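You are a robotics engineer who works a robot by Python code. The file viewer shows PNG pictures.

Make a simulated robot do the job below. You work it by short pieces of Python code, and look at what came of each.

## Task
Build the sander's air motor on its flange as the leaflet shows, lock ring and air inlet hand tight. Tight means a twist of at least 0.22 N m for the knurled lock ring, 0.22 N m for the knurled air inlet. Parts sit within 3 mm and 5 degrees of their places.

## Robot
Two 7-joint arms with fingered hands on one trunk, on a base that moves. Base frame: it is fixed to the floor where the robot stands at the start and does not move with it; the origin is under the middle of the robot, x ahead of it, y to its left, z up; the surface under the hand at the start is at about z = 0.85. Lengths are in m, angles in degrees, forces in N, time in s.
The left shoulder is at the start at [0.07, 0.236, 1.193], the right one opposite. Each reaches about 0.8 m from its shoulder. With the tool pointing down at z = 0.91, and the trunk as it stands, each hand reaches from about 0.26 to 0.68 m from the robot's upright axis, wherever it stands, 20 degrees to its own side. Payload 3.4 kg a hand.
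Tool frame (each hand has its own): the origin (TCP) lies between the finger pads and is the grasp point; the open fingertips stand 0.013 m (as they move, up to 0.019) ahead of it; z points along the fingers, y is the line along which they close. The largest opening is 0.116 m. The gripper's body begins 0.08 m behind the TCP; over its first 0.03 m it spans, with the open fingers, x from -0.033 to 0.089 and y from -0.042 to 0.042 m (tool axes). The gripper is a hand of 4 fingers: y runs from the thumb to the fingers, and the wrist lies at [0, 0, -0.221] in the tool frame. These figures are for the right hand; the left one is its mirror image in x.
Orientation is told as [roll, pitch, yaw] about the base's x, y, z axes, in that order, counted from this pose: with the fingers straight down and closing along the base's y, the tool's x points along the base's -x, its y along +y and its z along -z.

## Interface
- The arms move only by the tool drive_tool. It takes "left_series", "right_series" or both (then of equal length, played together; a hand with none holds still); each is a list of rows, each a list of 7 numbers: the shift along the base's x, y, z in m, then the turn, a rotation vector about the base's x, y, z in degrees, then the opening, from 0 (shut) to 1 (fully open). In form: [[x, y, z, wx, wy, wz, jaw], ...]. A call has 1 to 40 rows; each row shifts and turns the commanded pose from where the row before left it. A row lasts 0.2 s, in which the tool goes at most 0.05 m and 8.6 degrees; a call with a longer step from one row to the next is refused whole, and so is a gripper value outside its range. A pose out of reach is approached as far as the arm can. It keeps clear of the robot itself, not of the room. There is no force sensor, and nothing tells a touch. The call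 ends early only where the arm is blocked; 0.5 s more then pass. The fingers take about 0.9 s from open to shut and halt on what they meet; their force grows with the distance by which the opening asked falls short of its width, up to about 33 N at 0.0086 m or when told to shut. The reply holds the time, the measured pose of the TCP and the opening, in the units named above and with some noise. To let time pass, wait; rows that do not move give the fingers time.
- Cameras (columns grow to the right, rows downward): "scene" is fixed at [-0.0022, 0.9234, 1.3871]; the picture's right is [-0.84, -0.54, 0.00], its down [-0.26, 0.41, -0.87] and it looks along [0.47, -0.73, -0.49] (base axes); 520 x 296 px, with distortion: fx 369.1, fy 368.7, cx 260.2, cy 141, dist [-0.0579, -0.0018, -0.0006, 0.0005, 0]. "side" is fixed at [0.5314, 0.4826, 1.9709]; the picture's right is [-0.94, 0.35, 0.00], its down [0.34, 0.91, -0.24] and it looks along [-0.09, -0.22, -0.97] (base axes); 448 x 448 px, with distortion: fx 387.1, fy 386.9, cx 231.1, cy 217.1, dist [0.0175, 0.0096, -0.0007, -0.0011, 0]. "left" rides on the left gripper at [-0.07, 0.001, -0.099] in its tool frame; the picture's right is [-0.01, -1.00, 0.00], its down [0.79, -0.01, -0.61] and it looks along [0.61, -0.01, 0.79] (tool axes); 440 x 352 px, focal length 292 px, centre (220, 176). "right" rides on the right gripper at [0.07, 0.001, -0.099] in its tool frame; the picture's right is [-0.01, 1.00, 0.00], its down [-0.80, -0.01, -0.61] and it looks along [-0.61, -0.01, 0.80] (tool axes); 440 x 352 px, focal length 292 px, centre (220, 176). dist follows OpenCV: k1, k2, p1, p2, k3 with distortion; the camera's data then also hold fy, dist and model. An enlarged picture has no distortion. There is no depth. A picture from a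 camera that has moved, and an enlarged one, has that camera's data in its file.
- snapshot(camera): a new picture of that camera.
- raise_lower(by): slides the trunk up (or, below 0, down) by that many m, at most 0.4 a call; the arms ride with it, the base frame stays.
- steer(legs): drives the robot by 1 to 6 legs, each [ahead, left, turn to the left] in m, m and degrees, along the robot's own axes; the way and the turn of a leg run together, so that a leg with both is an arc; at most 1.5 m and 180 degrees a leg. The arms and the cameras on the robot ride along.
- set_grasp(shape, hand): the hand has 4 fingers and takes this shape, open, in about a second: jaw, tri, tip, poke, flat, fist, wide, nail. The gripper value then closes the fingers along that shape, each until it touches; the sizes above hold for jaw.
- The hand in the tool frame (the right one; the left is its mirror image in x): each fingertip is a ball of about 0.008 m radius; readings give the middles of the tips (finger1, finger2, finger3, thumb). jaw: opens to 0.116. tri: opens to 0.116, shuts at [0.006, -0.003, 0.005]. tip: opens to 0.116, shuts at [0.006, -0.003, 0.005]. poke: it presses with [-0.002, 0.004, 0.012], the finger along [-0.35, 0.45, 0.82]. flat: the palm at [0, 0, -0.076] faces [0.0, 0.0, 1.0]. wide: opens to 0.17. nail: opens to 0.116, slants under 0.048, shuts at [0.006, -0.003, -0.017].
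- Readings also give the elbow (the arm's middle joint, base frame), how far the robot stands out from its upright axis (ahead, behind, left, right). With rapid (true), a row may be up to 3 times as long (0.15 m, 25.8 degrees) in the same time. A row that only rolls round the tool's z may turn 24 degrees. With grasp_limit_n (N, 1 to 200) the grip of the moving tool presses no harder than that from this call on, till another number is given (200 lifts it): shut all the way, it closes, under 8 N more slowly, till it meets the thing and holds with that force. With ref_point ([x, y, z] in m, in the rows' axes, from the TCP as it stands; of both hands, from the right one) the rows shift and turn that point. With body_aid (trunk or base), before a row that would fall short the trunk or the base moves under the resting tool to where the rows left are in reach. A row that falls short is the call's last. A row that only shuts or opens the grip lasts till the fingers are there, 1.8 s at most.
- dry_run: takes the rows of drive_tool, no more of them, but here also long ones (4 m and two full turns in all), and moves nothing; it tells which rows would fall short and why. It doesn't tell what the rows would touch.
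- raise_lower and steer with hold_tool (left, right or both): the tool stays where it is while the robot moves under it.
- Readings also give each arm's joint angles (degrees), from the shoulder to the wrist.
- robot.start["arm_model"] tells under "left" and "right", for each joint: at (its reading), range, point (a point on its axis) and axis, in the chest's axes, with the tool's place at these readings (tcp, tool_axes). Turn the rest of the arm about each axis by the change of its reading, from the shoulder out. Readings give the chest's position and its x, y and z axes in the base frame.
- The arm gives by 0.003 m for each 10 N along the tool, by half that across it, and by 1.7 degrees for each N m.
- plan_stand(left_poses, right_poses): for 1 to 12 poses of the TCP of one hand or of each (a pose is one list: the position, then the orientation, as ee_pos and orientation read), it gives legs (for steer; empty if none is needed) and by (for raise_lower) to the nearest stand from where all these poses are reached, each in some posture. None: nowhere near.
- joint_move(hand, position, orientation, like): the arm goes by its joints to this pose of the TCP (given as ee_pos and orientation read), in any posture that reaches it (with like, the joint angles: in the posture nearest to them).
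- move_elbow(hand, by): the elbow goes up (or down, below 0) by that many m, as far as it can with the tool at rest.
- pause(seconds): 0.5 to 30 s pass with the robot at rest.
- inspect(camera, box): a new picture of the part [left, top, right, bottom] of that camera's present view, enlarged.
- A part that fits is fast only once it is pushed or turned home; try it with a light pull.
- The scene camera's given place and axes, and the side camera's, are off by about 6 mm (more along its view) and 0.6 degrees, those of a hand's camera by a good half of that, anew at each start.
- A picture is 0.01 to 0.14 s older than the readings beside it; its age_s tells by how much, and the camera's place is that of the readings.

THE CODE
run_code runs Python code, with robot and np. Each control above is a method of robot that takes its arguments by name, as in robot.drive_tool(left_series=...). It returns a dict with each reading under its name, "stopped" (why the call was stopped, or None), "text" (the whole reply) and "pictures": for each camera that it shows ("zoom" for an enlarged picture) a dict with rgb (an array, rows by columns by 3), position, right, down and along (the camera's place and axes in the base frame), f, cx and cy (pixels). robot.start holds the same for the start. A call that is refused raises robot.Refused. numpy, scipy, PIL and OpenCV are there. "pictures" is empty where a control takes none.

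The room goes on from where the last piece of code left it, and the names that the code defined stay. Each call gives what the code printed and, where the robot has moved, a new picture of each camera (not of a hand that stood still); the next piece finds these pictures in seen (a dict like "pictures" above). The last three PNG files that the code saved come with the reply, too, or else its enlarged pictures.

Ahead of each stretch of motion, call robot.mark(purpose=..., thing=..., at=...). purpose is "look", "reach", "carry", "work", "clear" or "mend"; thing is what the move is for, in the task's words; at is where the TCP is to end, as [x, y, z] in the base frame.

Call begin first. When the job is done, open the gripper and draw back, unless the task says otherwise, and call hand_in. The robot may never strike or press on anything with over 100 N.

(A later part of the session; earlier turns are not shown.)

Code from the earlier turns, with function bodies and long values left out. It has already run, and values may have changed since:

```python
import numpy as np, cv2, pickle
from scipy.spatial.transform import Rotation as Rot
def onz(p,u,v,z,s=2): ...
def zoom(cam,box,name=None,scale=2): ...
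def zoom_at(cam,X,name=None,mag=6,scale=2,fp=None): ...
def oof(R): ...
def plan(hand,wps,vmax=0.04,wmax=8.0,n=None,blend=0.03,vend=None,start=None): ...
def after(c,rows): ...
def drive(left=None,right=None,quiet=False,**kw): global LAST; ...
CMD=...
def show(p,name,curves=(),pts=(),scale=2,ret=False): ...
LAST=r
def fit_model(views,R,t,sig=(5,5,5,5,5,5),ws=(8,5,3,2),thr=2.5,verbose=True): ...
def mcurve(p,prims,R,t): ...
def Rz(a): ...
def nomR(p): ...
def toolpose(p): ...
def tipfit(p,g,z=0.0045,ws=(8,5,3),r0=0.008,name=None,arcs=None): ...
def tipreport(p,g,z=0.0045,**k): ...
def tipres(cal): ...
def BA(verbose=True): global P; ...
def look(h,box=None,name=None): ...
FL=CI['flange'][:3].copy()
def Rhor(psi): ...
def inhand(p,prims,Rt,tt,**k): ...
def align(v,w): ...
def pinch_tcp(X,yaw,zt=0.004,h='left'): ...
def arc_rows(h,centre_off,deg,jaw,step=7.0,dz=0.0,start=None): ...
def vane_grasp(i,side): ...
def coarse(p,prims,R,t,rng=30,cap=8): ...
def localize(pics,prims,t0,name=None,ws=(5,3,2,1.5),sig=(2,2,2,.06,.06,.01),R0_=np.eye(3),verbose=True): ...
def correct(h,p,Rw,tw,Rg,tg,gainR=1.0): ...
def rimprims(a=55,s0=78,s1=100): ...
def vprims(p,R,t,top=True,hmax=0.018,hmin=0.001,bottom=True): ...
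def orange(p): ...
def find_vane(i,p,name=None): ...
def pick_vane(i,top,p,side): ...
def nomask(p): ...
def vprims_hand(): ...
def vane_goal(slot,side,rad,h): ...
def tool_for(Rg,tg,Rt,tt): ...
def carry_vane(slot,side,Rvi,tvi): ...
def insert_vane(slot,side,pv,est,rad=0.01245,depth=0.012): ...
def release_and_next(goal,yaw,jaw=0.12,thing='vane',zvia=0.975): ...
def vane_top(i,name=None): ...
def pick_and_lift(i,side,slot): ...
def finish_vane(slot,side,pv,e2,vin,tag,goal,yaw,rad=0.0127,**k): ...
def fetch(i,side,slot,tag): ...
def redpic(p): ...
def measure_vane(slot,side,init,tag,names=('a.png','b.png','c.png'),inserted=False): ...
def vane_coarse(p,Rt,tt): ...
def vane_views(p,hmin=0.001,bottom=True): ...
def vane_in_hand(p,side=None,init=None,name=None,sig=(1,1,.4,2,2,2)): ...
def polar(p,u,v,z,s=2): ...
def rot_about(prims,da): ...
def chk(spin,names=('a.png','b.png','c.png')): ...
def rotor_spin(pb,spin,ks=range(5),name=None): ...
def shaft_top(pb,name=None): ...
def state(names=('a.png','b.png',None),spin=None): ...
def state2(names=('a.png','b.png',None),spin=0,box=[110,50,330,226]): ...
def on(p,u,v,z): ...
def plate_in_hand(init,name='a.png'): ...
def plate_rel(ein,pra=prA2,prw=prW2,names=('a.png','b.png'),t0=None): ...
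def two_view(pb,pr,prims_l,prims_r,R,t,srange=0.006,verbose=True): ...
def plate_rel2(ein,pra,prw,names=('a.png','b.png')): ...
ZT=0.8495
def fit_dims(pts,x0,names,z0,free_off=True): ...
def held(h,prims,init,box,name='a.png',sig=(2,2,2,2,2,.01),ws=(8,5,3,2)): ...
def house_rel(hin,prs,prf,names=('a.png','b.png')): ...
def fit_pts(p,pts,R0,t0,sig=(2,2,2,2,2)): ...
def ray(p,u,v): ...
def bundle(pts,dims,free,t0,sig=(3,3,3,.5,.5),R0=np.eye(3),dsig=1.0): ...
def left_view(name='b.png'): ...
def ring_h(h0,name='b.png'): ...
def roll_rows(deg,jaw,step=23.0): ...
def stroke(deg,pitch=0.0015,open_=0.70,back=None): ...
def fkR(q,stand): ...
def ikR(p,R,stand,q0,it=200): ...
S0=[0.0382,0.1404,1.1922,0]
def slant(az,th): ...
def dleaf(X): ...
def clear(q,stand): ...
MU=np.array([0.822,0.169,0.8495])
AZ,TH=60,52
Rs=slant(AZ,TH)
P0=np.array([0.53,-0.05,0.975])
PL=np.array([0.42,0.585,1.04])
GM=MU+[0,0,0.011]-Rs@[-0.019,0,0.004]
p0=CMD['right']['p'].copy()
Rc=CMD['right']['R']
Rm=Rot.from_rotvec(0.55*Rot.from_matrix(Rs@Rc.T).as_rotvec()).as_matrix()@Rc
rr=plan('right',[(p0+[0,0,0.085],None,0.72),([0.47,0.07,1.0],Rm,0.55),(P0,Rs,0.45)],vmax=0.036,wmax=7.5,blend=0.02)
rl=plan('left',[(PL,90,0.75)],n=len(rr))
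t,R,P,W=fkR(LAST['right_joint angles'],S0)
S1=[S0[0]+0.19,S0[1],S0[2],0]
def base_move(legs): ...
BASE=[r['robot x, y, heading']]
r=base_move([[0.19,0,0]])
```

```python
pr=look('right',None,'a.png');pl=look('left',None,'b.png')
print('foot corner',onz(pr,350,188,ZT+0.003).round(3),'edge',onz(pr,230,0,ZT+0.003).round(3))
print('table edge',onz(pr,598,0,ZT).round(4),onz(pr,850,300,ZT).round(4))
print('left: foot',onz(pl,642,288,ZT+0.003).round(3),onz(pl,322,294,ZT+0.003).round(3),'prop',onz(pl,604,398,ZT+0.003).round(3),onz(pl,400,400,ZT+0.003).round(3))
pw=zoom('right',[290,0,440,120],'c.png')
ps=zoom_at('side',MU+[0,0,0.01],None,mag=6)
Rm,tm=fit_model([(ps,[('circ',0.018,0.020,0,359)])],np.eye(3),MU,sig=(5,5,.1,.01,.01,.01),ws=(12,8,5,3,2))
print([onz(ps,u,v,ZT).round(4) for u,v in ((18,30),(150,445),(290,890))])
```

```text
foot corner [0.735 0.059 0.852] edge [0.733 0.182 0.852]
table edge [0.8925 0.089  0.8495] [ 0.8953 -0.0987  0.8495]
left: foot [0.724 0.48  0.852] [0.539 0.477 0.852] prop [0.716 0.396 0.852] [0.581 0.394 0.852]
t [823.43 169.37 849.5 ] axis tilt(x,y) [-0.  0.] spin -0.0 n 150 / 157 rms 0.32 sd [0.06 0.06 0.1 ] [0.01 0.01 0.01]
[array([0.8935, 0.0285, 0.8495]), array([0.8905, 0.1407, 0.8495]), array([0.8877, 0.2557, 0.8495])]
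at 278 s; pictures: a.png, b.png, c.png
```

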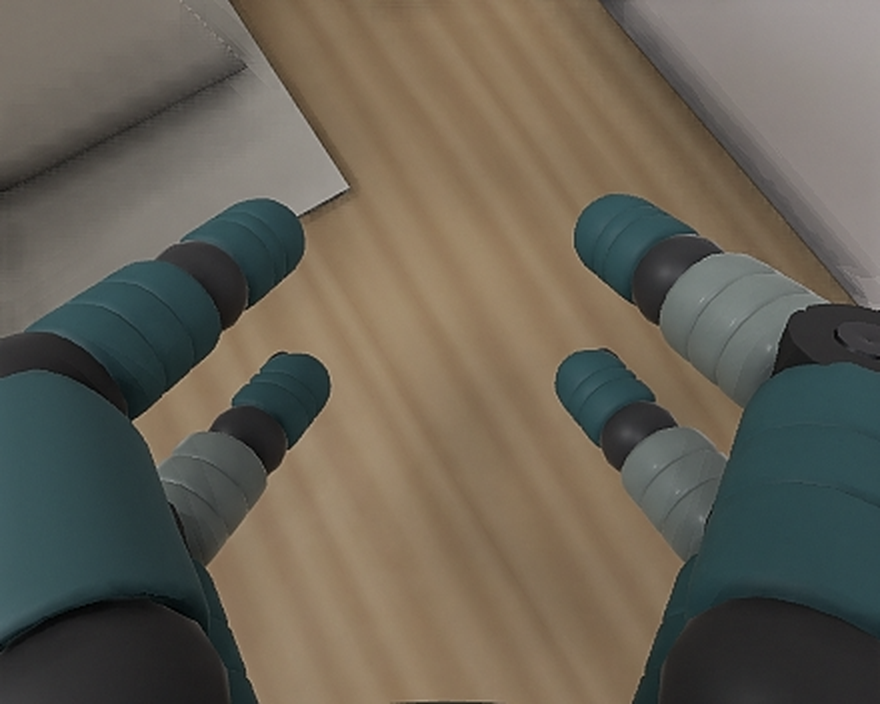

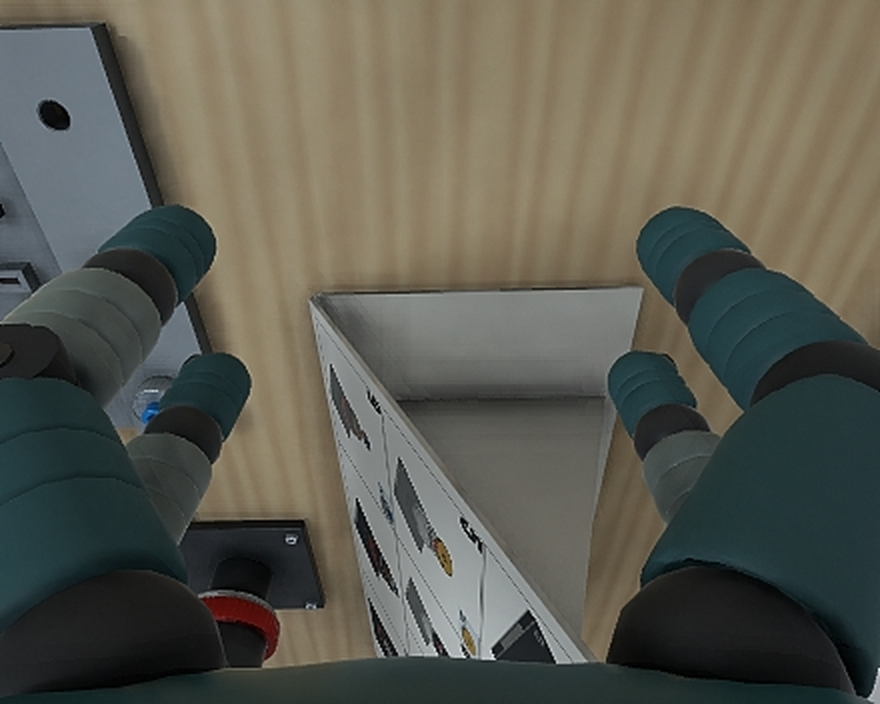

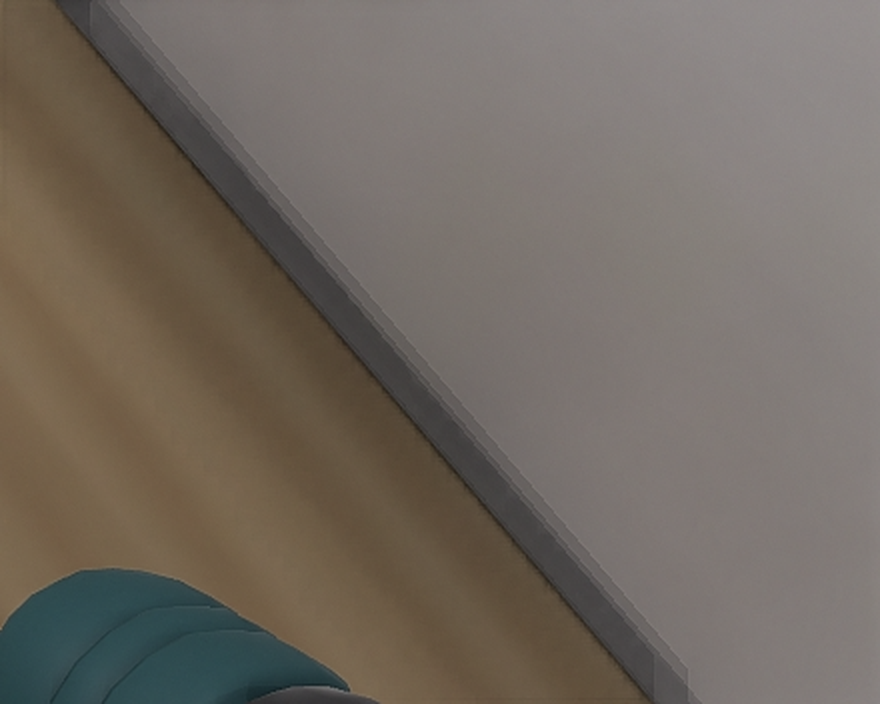

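```python
print('prop corner',onz(pr,245,68,ZT+0.003).round(3))
MU=np.array([0.8234,0.1694,ZT]);GM=MU+[0,0,0.011]-Rs@[-0.019,0,0.004]
f=np.array([np.cos(np.radians(AZ)),np.sin(np.radians(AZ)),0])
A1=GM-0.04*f+[0.002,0,0.035]
rows=plan('right',[([0.775,0.03,0.955],Rs,0.45),(A1,Rs,0.45)],vmax=0.03,blend=0.03)
S1=list(LAST['chest position'])+[0];q=LAST['right_joint angles']
for k in range(1,len(rows)+1):
    c=after(CMD['right'],rows[:k]);q,e=ikR(c['p'],c['R'],S1,q);print(c['p'].round(3),q.round(0),{k:round(float(v),3) for k,v in clear(q,S1).items()})
q,e=ikR(GM,Rs,S1,q);print(q.round(0),e,{k:round(float(v),3) for k,v in clear(q,S1).items()})
t=robot.dry_run(right_series=rows+plan('right',[(GM,Rs,0.45)],start=after(CMD['right'],rows)))['text'].split('\n')[0];print(len(rows),t)
```

```text
prop corner [0.722 0.142 0.852]
[ 0.724 -0.046  0.974] [ 63.  76. -75. 113. 110. -37.  50.] {'fore': 0.204, 'up': 0.352, 'hand': 0.107, 'cam': 0.11, 'wall': 0.11, 'elbow_z': 1.154}
[ 0.736 -0.029  0.969] [ 63.  71. -75. 111. 106. -36.  54.] {'fore': 0.185, 'up': 0.352, 'hand': 0.097, 'cam': 0.096, 'wall': 0.098, 'elbow_z': 1.147}
[ 0.751 -0.006  0.964] [ 65.  66. -76. 108. 102. -36.  58.] {'fore': 0.161, 'up': 0.349, 'hand': 0.088, 'cam': 0.082, 'wall': 0.083, 'elbow_z': 1.138}
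[0.766 0.017 0.958] [ 66.  60. -78. 105.  98. -36.  61.] {'fore': 0.137, 'up': 0.342, 'hand': 0.083, 'cam': 0.073, 'wall': 0.068, 'elbow_z': 1.131}
[0.778 0.041 0.95 ] [ 66.  55. -79. 101.  95. -35.  65.] {'fore': 0.113, 'up': 0.331, 'hand': 0.076, 'cam': 0.07, 'wall': 0.056, 'elbow_z': 1.124}
[0.786 0.066 0.941] [ 67.  50. -80.  98.  91. -34.  68.] {'fore': 0.09, 'up': 0.319, 'hand': 0.068, 'cam': 0.073, 'wall': 0.048, 'elbow_z': 1.117}
[0.794 0.092 0.932] [ 67.  45. -82.  95.  88. -33.  71.] {'fore': 0.068, 'up': 0.302, 'hand': 0.059, 'cam': 0.082, 'wall': 0.04, 'elbow_z': 1.111}
[0.802 0.117 0.922] [ 67.  40. -83.  91.  85. -32.  73.] {'fore': 0.05, 'up': 0.283, 'hand': 0.05, 'cam': 0.094, 'wall': 0.032, 'elbow_z': 1.105}
[0.808 0.136 0.915] [ 67.  36. -84.  87.  84. -31.  75.] {'fore': 0.039, 'up': 0.266, 'hand': 0.043, 'cam': 0.102, 'wall': 0.026, 'elbow_z': 1.101}
[0.81  0.142 0.913] [ 67.  34. -84.  86.  83. -31.  75.] {'fore': 0.036, 'up': 0.26, 'hand': 0.041, 'cam': 0.105, 'wall': 0.024, 'elbow_z': 1.1}
[ 65.  24. -84.  74.  85. -28.  70.] 2.440790966463452e-05 {'fore': 0.035, 'up': 0.212, 'hand': 0.05, 'cam': 0.138, 'wall': 0.006, 'elbow_z': 1.082}
10 every row is in reach
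at 278 s; pictures: scene, side
```

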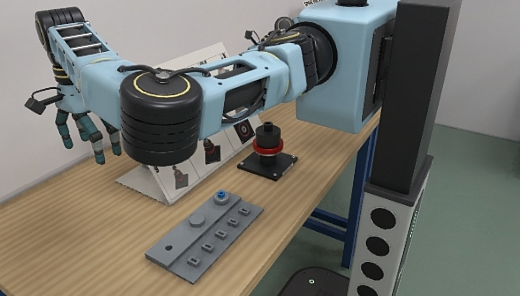

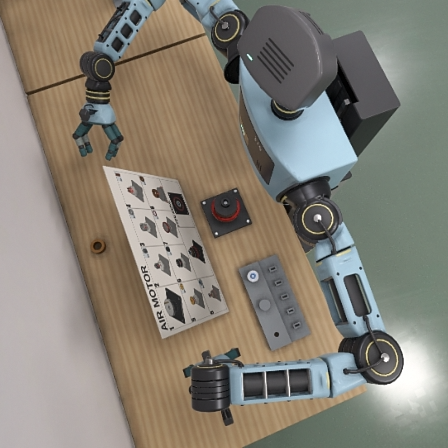

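```python
A1=GM-0.04*f+[0.002,0,0.03]
rows=plan('right',[([0.775,0.03,0.95],Rs,0.45),(A1,Rs,0.45)],vmax=0.03,blend=0.03)
r=drive(right=rows)
print({k:round(float(v),3) for k,v in clear(LAST['right_joint angles'],list(LAST['chest position'])+[0]).items()})
pm=look('right',[120,20,320,180],'a.png');ps=zoom_at('side',[0.76,0.08,0.98],'b.png',mag=3)
```

```text
right t 281.4 cmd [0.8097 0.1422 0.9079] [   0.   52. -120.] 0.45 | read [0.808, 0.1419, 0.9076] [-0.3, 52.1, -120.4] gap 0.0522 q [65.2, 35.0, -82.4, 87.7, 81.5, -30.9, 75.7]
{'fore': 0.035, 'up': 0.261, 'hand': 0.04, 'cam': 0.103, 'wall': 0.028, 'elbow_z': 1.094}
at 281 s; pictures: scene, right, side, a.png, b.png
```

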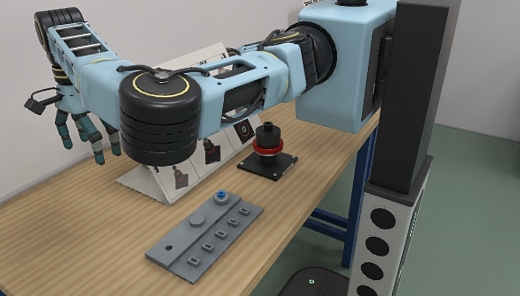

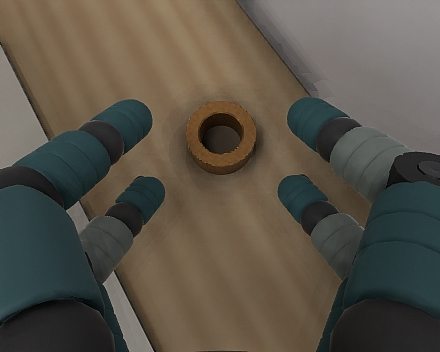

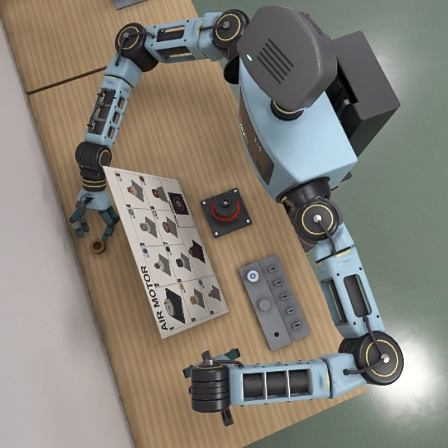

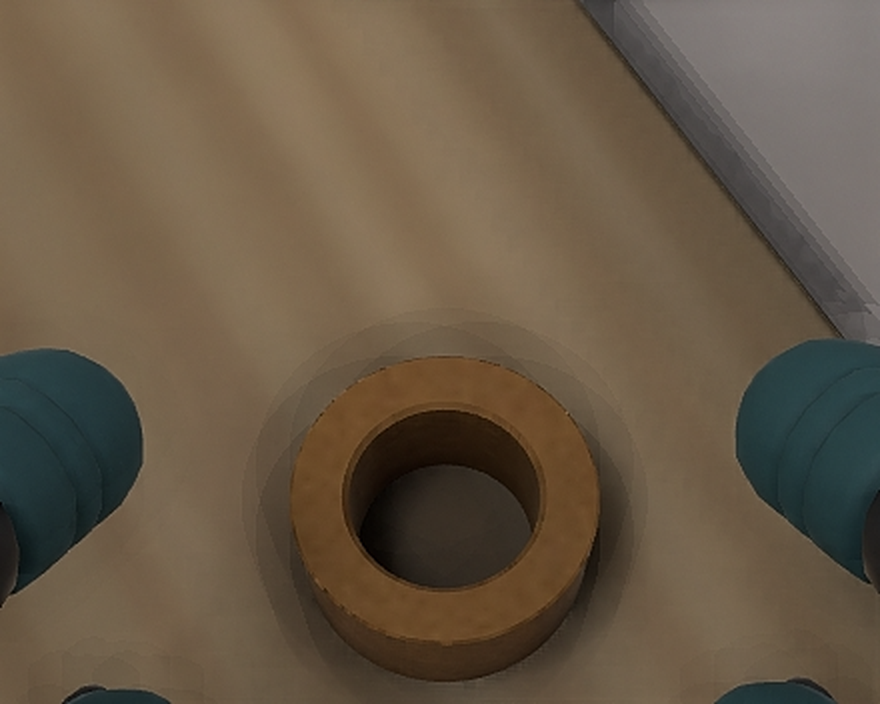

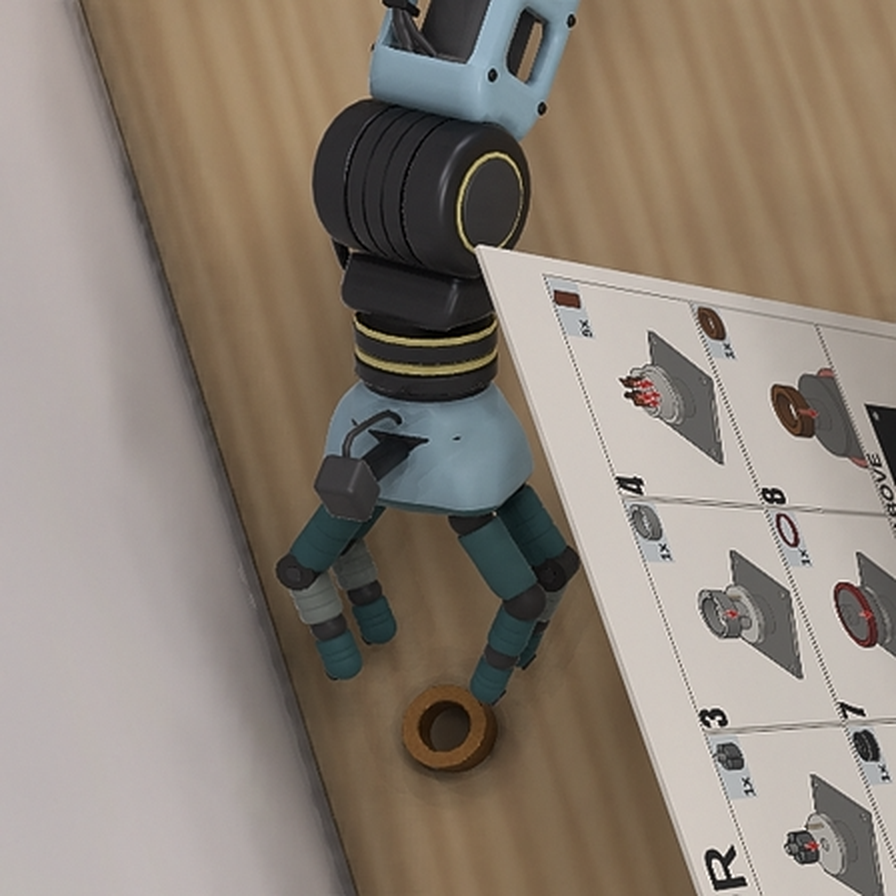

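```python
pm.pop('dpose',None)
pts=[(pm,445,356,'RO','H'),(pm,291,500,'RO','H'),(pm,599,497,'RO','H'),(pm,445,644,'RO','H'),(pm,443,401,'RC','H'),(pm,342,497,'RC','H'),(pm,546,497,'RC','H'),(pm,445,591,'RC','H'),(pm,448,681,'RO',None),(pm,370,659,'RO',None),(pm,530,652,'RO',None),(pm,448,463,'RI',None),(pm,350,497,'RI','H'),(pm,539,495,'RI','H')]
D,C=fit_dims(pts,[20,18,13.2,12.4,823,169],['RO','H','RC','RI'],ZT)
R_,t_=toolpose(pm);print('tool',t_.round(4),oof(R_).round(2),'cmd-act',((CMD['right']['p']-t_)*1000).round(2),LAST['right_fingertips'])
print('wall',onz(pm,580,0,ZT).round(4),onz(pm,840,338,ZT).round(4))
Rm,tm=fit_model([(zoom_at('side',MU+[0,0,0.01],None,mag=6),[('circ',D['H']/1000,D['RO']/1000,0,359)])],np.eye(3),MU,sig=(5,5,.1,.01,.01,.01),ws=(12,8,5,3,2))
```

```text
{'RO': np.float64(20.16), 'H': np.float64(17.73), 'RC': np.float64(13.3), 'RI': np.float64(12.39)} [[825.34 168.64]] rms 0.11
tool [0.8092 0.1412 0.9083] [  -0.19   52.06 -120.19] cmd-act [ 0.5   0.98 -0.33] [[0.019, 0.0339, 0.0053], [-0.0196, 0.034, 0.0042], [-0.0192, -0.0342, 0.0034], [0.0191, -0.034, 0.0059]]
wall [0.8917 0.2379 0.8495] [0.8927 0.1665 0.8495]
t [823.7  169.24 849.49] axis tilt(x,y) [ 0. -0.] spin -0.0 n 122 / 143 rms 0.26 sd [0.07 0.06 0.1 ] [0.01 0.01 0.01]
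at 281 s; pictures: 680_zoom.png
```

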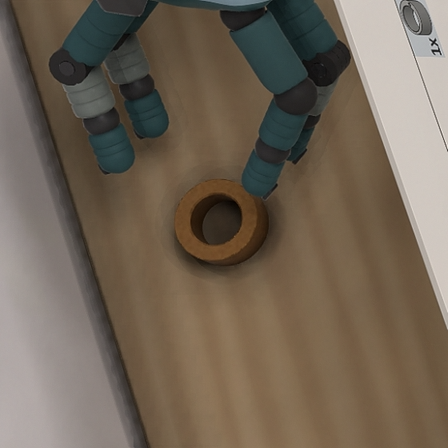

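```python
Mc=np.array([0.8251,0.1685,ZT+0.0005])
g=CMD['right']['p']+(Mc+[0,0,0.0108]-R_@[-0.0194,0,0.004]-t_);print(g)
robot.mark(purpose='reach',thing='sleeve (muffler)',at=list(map(float,g)))
r=drive(right=plan('right',[(g+[-0.002,-0.003,0.007],None,0.44),(g,None,0.43)],vmax=0.012,blend=0.004))
pm2=look('right',[130,120,310,264]);pm2.pop('dpose',None)
HM=0.0177
prM=[('circ',HM,0.0201,0,359),('circ',HM,0.01325,0,359),('arc',0,0.0201,-40,40)]
R_,t_=toolpose(pm2);t0=t_+R_@[-0.0194,0,0.004]-[0,0,0.0108]
t1=coarse(pm2,prM[:2],np.eye(3),t0)
Rm,tm=fit_model([(pm2,prM)],np.eye(3),t1,sig=(3,3,3,.1,.1,.01),ws=(8,5,3,2))
ft=np.array(LAST['right_fingertips']);mid=t_+R_@(ft[1]+ft[2])/2
print('pair mid rel sleeve base',((mid-tm)*1000).round(2),'along f',(mid-tm)@f*1000)
show(pm2,'a.png',[mcurve(pm2,prM,Rm,tm)]);ps=zoom_at('side',[0.80,0.14,0.9],'b.png',mag=4)
```

```text
[0.83   0.1771 0.8782]
right t 283.2 cmd [0.83   0.1771 0.8782] [   0.   52. -120.] 0.43 | read [0.8274, 0.1788, 0.8795] [-0.3, 52.2, -120.4] gap 0.0506 q [64.3, 25.0, -83.9, 75.3, 84.0, -28.4, 70.9]
t [825.38 169.29 848.26] axis tilt(x,y) [ 0.   -0.01] spin 0.0 n 167 / 243 rms 0.39 sd [0.03 0.03 0.11] [0.09 0.09 0.01]
pair mid rel sleeve base [ 0.12  0.63 11.71] along f 0.6016548895396924
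at 283 s; pictures: scene, right, side, a.png, b.png
```

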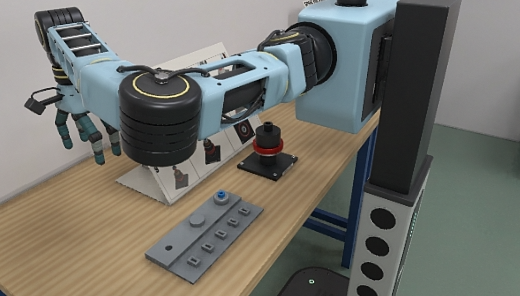

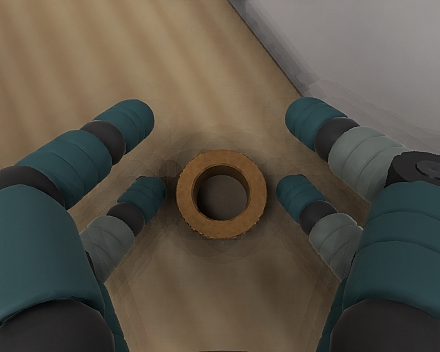

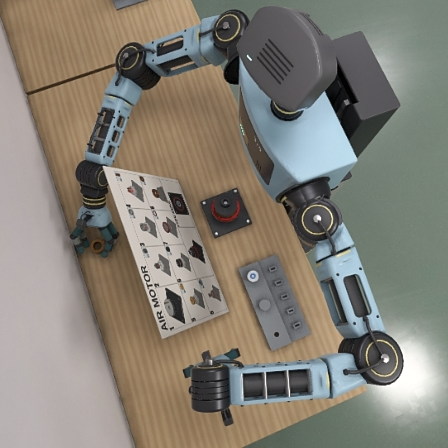

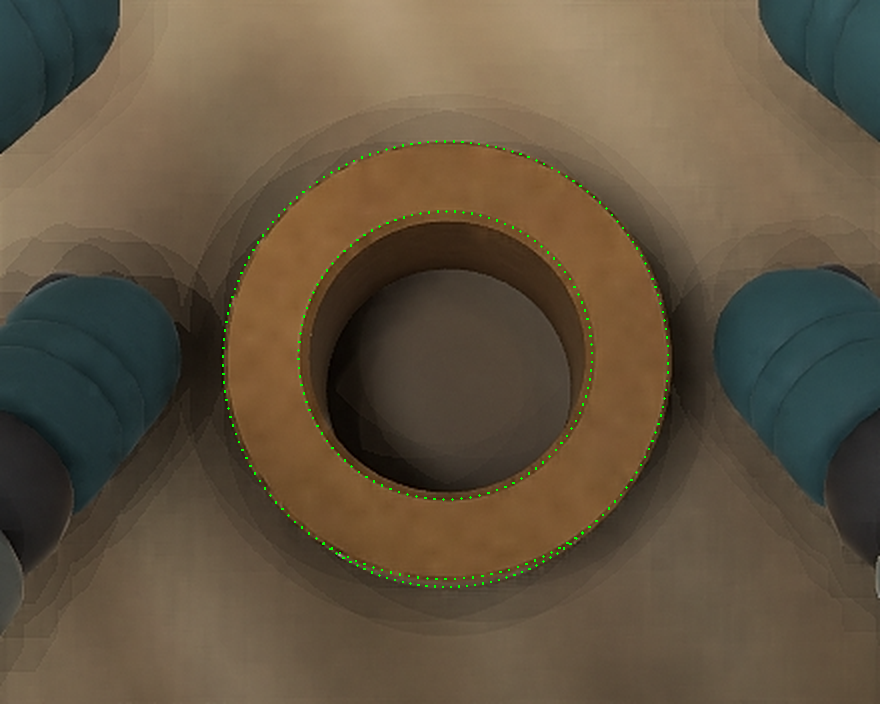

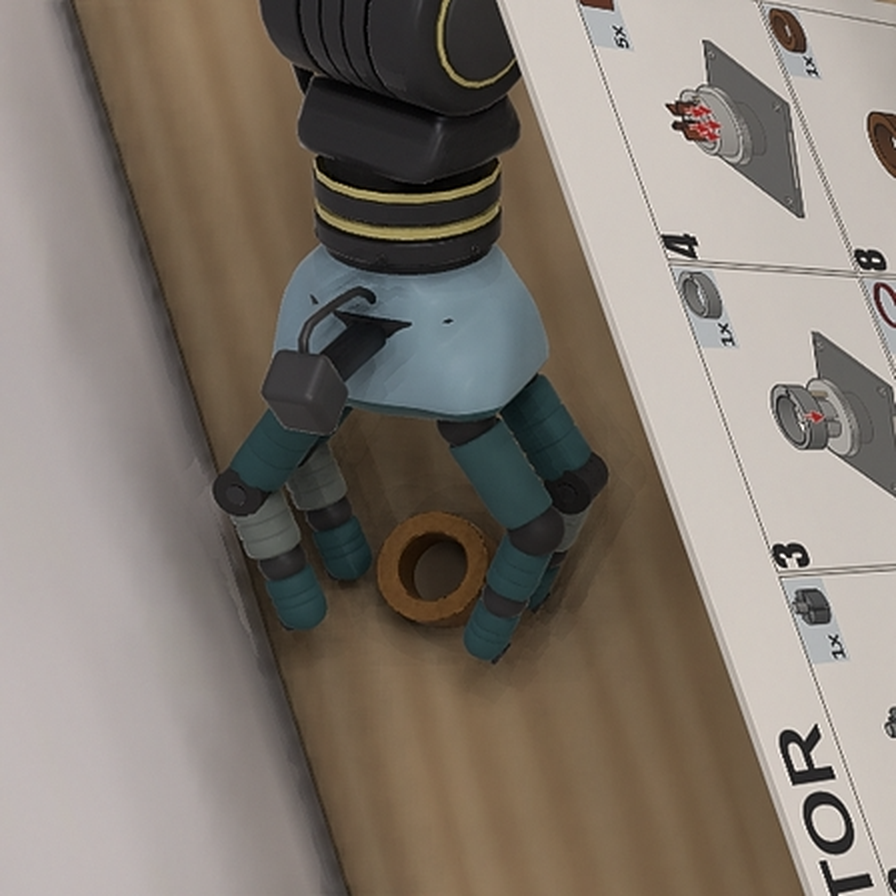

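```python
r=drive(right=[[0,0,0,0,0,0,0]],grasp_limit_n=8)
robot.mark(purpose='carry',thing='sleeve (muffler)',at=[0.447,0.215,0.98])
r=drive(right=[[0,0,0.003,0,0,0,0],[-0.002,-0.003,0.007,0,0,0,0],[-0.003,-0.005,0.008,0,0,0,0]])
print(LAST['right_fingertips'])
min0=(R_.T@Rm,R_.T@(tm-t_));print((min0[1]*1000).round(2))
prMi=[('circ',HM,0.0201,0,359),('circ',HM,0.01325,0,359)]
min1,_=held('right',prMi,min0,[130,120,310,264],'a.png',sig=(2,2,2,1,1,.01))
```

```text
right t 288.3 cmd [0.83   0.1771 0.8782] [   0.   52. -120.] 0 | read [0.8275, 0.1788, 0.8794] [-0.3, 52.2, -120.4] gap 0.0106 q [64.3, 25.0, -83.9, 75.3, 83.9, -28.4, 71.0]
right t 289.5 cmd [0.825  0.1691 0.8962] [   0.   52. -120.] 0 | read [0.8242, 0.1688, 0.8967] [-0.3, 52.2, -120.4] gap 0.0106 q [65.6, 28.1, -83.4, 79.9, 82.5, -29.9, 74.0]
[[0.019, 0.0072, 0.0033], [-0.0191, 0.0262, 0.0046], [-0.0193, -0.0238, 0.0037], [0.0194, -0.0054, 0.0041]]
[-28.56   0.16  11.11]
t [820.45 159.26 866.89] axis tilt(x,y) [-0.78 -0.67] spin -0.02 n 162 / 212 rms 0.35 sd [0.15 0.14 0.13] [0.51 0.54 0.01]
in tool [-28.92   0.91  11.  ] axis in tool [44.57 -0.55]
at 290 s; pictures: scene, right, side, a.png
```

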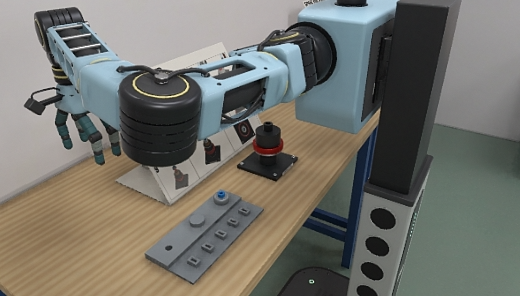

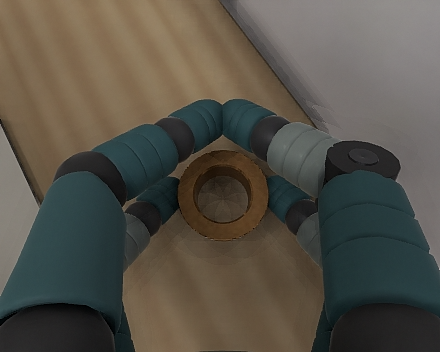

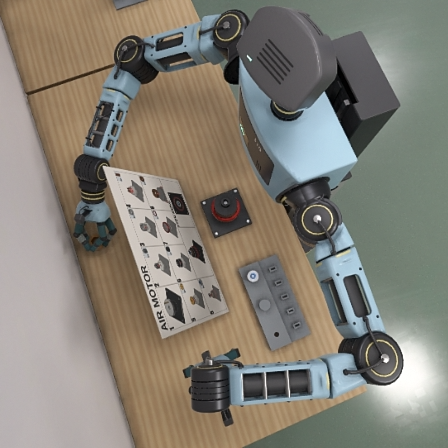

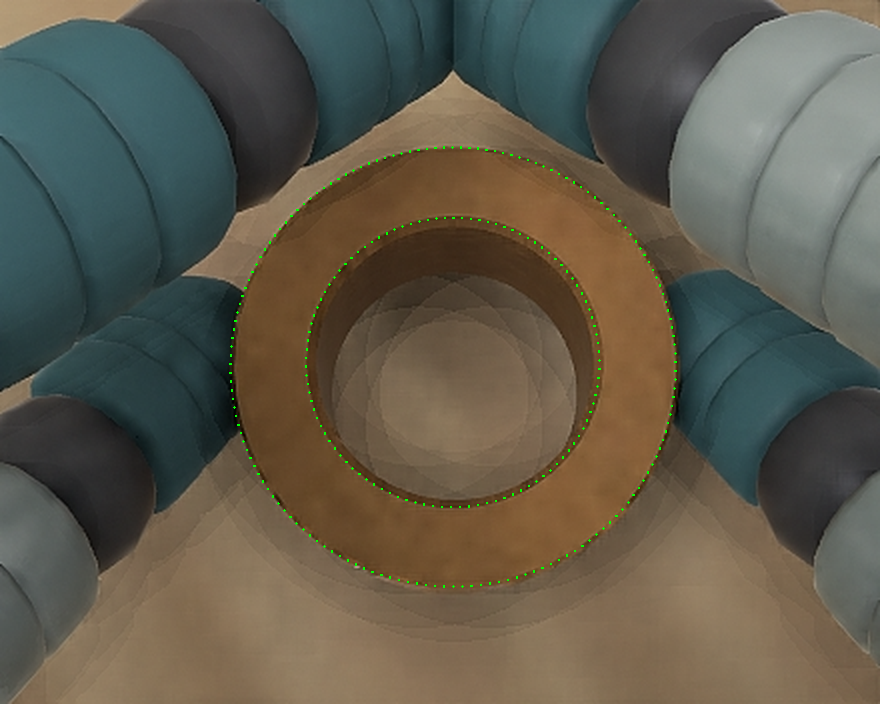

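```python
rows=plan('right',[([0.808,0.13,0.91],None,0),([0.772,0.03,0.95],None,0),([0.70,-0.05,0.995],None,0)],vmax=0.03,blend=0.03)
t=robot.dry_run(right_series=rows)['text'].split('\n')[0];print(len(rows),t)
if t.startswith('every'):
    r=drive(right=rows)
    min2,_=held('right',prMi,min1,[130,120,310,264],'a.png',sig=(2,2,2,1,1,.01));print(LAST['right_fingertips'])
```

```text
12 every row is in reach
right t 294.6 cmd [ 0.7   -0.05   0.995] [   0.   52. -120.] 0.0 | read [0.6988, -0.0489, 0.9942] [-0.2, 52.1, -120.4] gap 0.0106 q [60.8, 82.2, -70.8, 120.8, 110.8, -37.0, 52.5]
t [695.27 -58.41 966.  ] axis tilt(x,y) [ 0.11 -0.56] spin -0.13 n 216 / 225 rms 0.27 sd [0.11 0.12 0.12] [0.4  0.38 0.01]
in tool [-28.42   1.05  10.08] axis in tool [44.98  0.04]
[[0.019, 0.0072, 0.0033], [-0.0191, 0.0262, 0.0046], [-0.0193, -0.0238, 0.0037], [0.0194, -0.0054, 0.0041]]
at 295 s; pictures: scene, right, side, a.png
```

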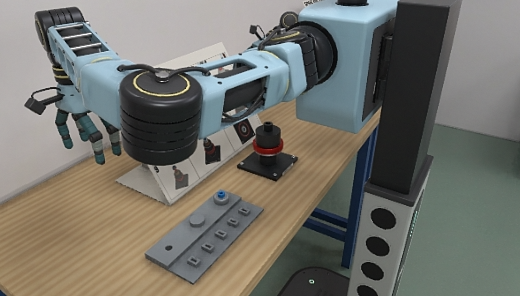

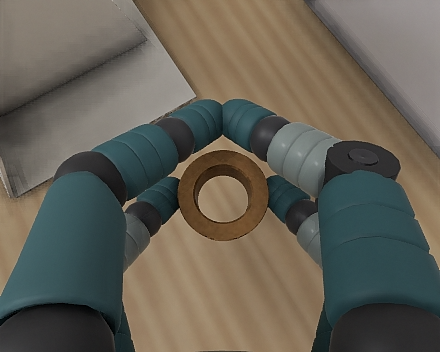

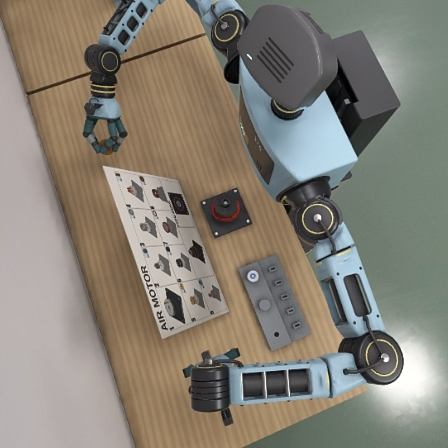

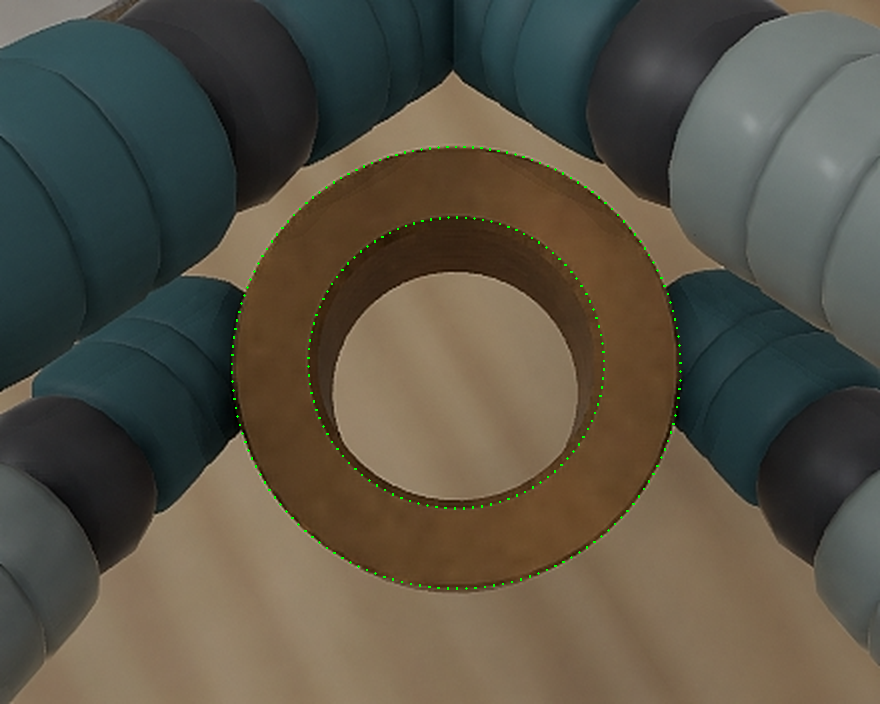

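```python
r=base_move([[-0.19,0,0]])
min3,_=held('right',prMi,min2,[130,120,310,264],None,sig=(2,2,2,1,1,.01))
IN=np.array([0.4373,0.4102,0.8857])
pi=zoom_at('left',IN,'a.png',mag=6);pf=zoom_at('left',FL,'b.png',mag=5)
```

```text
None [ 0.2239  0.1381 -0.3   ] [ 0.0388  0.1379 -0.2   ] [0.0375, 0.1404, 1.1922] [(array([0.4252, 0.5831, 1.04  ]), [0.4179, 0.5832, 1.0396], [0.1, 0.1, 89.7]), (array([ 0.5149, -0.0502,  0.995 ]), [0.5076, -0.0499, 0.9976], [-0.2, 52.1, -120.3])]
t [506.91 -59.33 968.22] axis tilt(x,y) [ 0.15 -0.45] spin -0.04 n 219 / 228 rms 0.26 sd [0.11 0.12 0.12] [0.39 0.37 0.01]
in tool [-28.43   1.02  10.04] axis in tool [45.06  0.15]
at 299 s; pictures: scene, right, left, side, a.png, b.png
```

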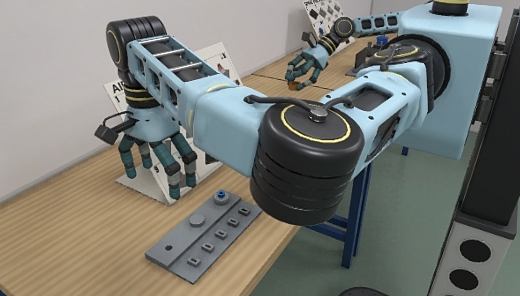

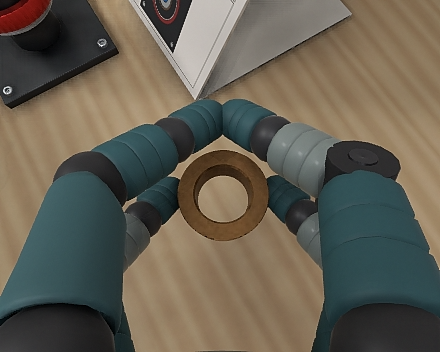

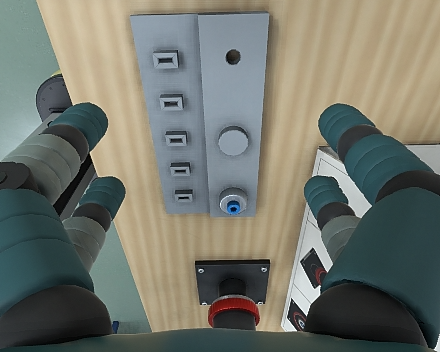

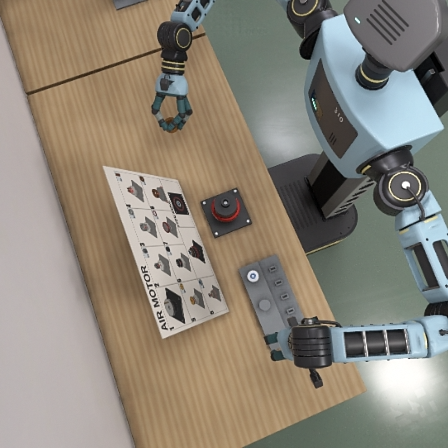

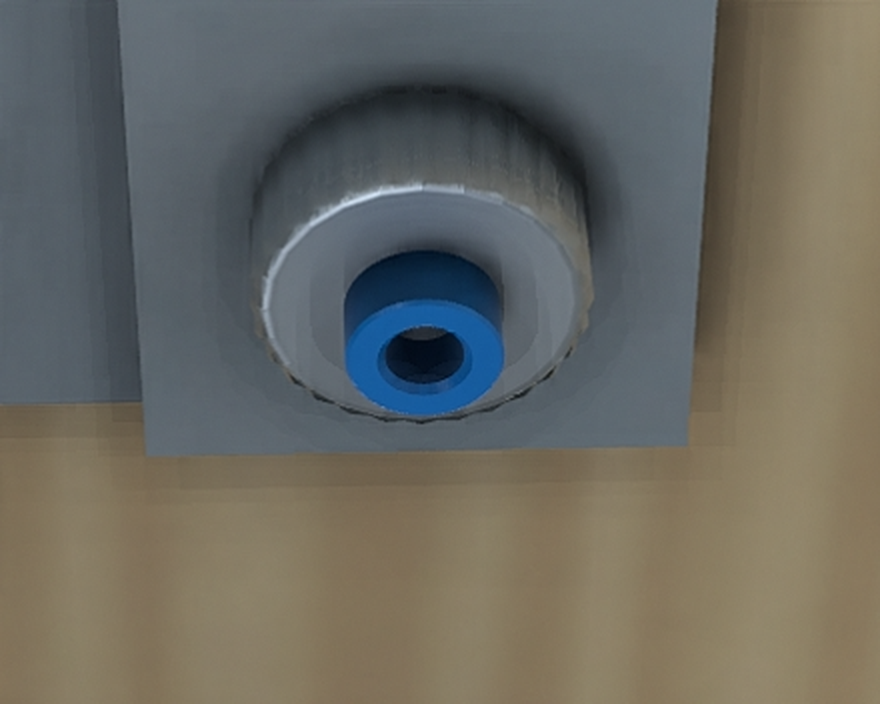

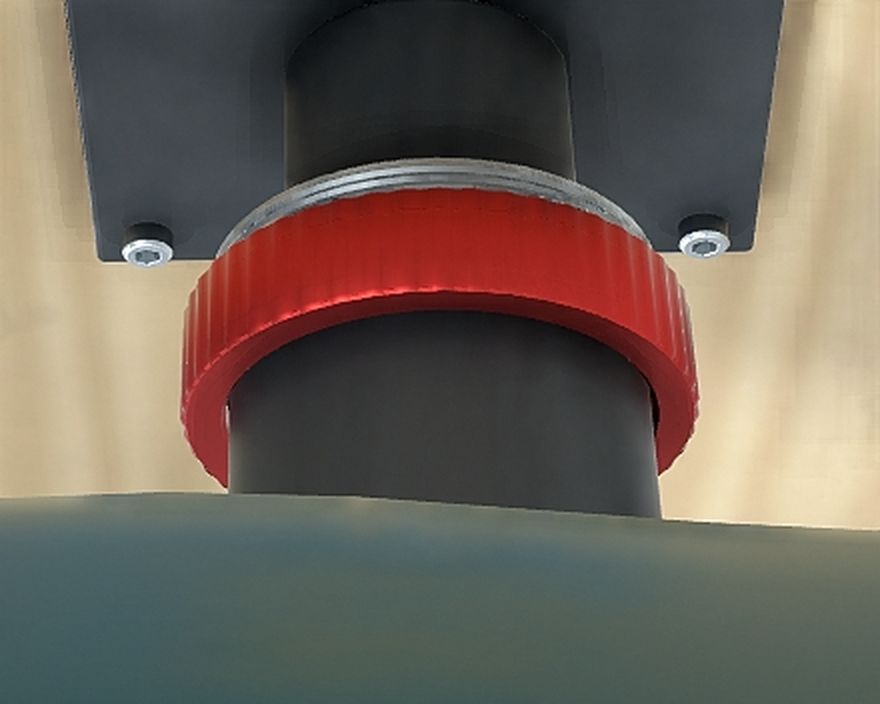

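```python
CMD['left']['p']=np.array([0.4205,0.584,1.04]);CMD['right']['p']=np.array([0.5098,-0.0503,0.9955])
Rp=slant(76,52);Q=Rp@Rs.T
min_=(min0[0],np.array([-0.0286,0.001,0.0105]))
H=FL+[0,0,0.0616+0.006]-Rp@min_[1]+[0.0015,0,-0.0008];print(H)
robot.mark(purpose='carry',thing='sleeve (muffler)',at=list(map(float,H-[0,0,0.024])))
rr=plan('right',[([0.465,0.09,1.02],slant(70,52),0),([H[0],H[1]-0.006,H[2]+0.014],Rp,0),(H,Rp,0)],vmax=0.028,blend=0.008)
rl=plan('left',[([0.441,0.391,1.045],90,0.46)],n=len(rr))
t=robot.dry_run(left_series=rl,right_series=rr)['text'].split('\n')[0];print(len(rr),t)
for k in range(1,len(rr)+1): print(after(CMD['right'],rr[:k])['p'].round(3),end=' ')
if t.startswith('every'):
    r=drive(rl,rr)
    pb=look('right',[120,110,320,270],'a.png');pl=zoom_at('left',FL+[0,0,0.05],'b.png',mag=3.6)
```

```text
[0.4441 0.2147 1.0058]
13 every row is in reach
[ 0.508 -0.044  0.997] [ 0.502 -0.026  1.   ] [ 0.494 -0.002  1.004] [0.487 0.022 1.008] [0.479 0.046 1.012] [0.471 0.071 1.017] [0.464 0.095 1.02 ] [0.46  0.121 1.02 ] [0.455 0.146 1.02 ] [0.451 0.171 1.02 ] [0.446 0.197 1.02 ] [0.444 0.212 1.012] [0.444 0.215 1.006] left t 302.6 cmd [0.441 0.391 1.045] [-0.  0. 90.] 0.46 | read [0.4399, 0.3897, 1.0444] [0.2, 0.0, 89.7] gap 0.053 q [78.9, 65.2, -63.9, 120.6, -85.8, 106.1, 54.7]
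right t 302.6 cmd [0.4441 0.2147 1.0058] [   0.   52. -104.] 0.0 | read [0.4441, 0.2162, 1.0041] [-0.2, 52.2, -104.7] gap 0.0106 q [68.1, 38.8, -78.4, 122.5, 68.3, -44.8, 97.5]
at 303 s; pictures: scene, right, left, side, a.png, b.png
```

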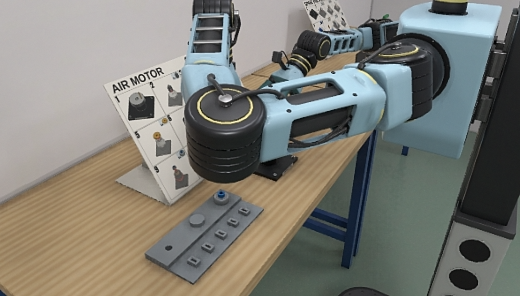

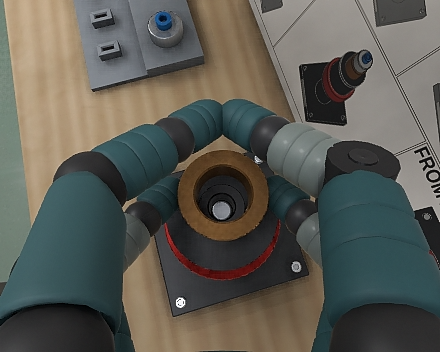

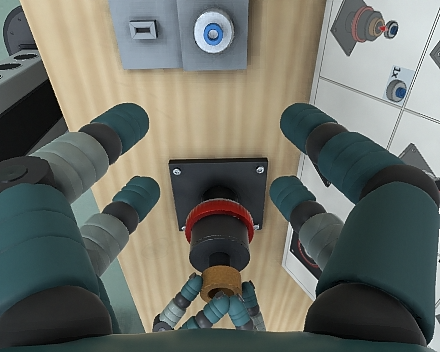

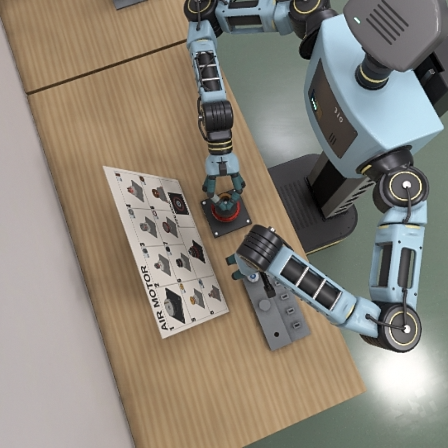

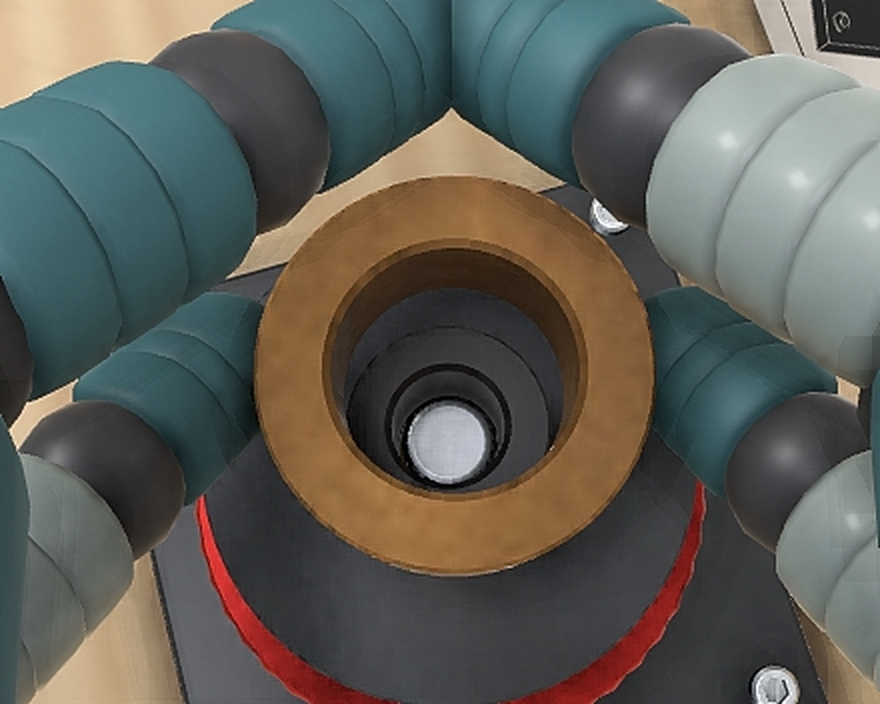

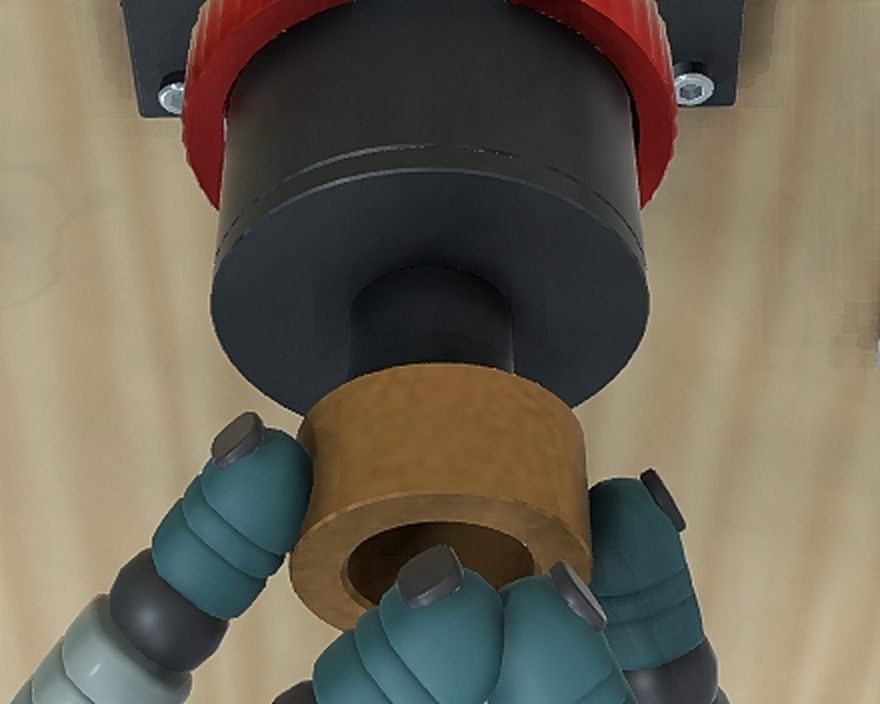

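```python
prN=[('circ',0.0616,0.0074,0,359),('arc',0.0616,0.0117,110,250),('arc',0.0426,0.0324,-75,75)]
localize([pb],prN,FL,None,ws=(6,4,3,2,1.5),sig=(3,3,2,.06,.06,.01))
prHL3=[('arc',0.0426,0.0324,-135,135),('arc',0.0378,0.0324,-60,60),('sil',0.0324,0.02,0.036,1),('sil',0.0324,0.02,0.036,-1),('sil',0.0119,0.05,0.058,1),('sil',0.0119,0.05,0.058,-1)]
localize([pl],prHL3,FL,None,ws=(6,4,3,2,1.5),sig=(3,2,2,.02,.02,.01))
pts=[(pb,455,177,'RO','H'),(pb,254,376,'RO','H'),(pb,656,376,'RO','H'),(pb,455,576,'RO','H'),(pb,455,239,'RC','H'),(pb,322,370,'RC','H'),(pb,588,370,'RC','H'),(pb,455,501,'RC','H'),(pb,455,288,'RI','HB'),
(pl,440,362,'RO',None),(pl,350,379,'RO',None),(pl,530,380,'RO',None),(pl,440,493,'RO','H'),(pl,289,565,'RO','H'),(pl,591,565,'RO','H'),(pl,341,572,'RC','H'),(pl,440,521,'RC','H')]
Rm,tm,DM=bundle(pts,dict(RO=20.05,H=17.7,RC=13.25,RI=12.35,HB=0.8),['RO','H','RC'],FL+[0,0,0.067],sig=(4,4,4,1.5,1.5),dsig=0.3)
prMM=[('circ',DM['H']/1000,DM['RO']/1000,0,359),('circ',DM['H']/1000,DM['RC']/1000,0,359),('arc',0,DM['RO']/1000,-80,80)]
show(pb,'a.png',[mcurve(pb,prN,np.eye(3),FL),mcurve(pb,prMM,Rm,tm)]);show(pl,'b.png',[mcurve(pl,prHL3,np.eye(3),FL),mcurve(pl,prMM,Rm,tm)])
R_,t_=toolpose(pb);print('in tool',(R_.T@(tm-t_)*1000).round(2),'cmd-act',((CMD['right']['p']-t_)*1000).round(2))
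```

```text
t [442.82 203.54 910.98] axis tilt(x,y) [-0.    0.01] spin 0.0 n 134 / 140 rms 0.26 sd [0.05 0.06 0.16] [0.06 0.05 0.01]
  dpose [-1.5   1.76 -1.  ] [0.01 0.   0.  ]
t [439.51 204.86 910.39] axis tilt(x,y) [-0.  0.] spin -0.0 n 173 / 197 rms 0.3 sd [0.03 0.19 0.15] [0.02 0.02 0.01]
  dpose [ 1.8   0.49 -0.39] [0. 0. 0.]
t-FL [ 1.32  2.45 66.66] axis [-0.04 -1.77] {'RO': 19.9, 'H': 18.58, 'RC': 13.1, 'RI': 12.35, 'HB': 0.8} res [-0.1 -0.1 -0.   0.1  0.1  0.   0.1 -0.1 -0.1  0.1  0.2  0.  -0.2  0.  -0.1 -0.1 -0.1]
in tool [-28.25   0.98  10.1 ] cmd-act [ 0.02 -2.4   0.62]
at 303 s; pictures: a.png, b.png
```

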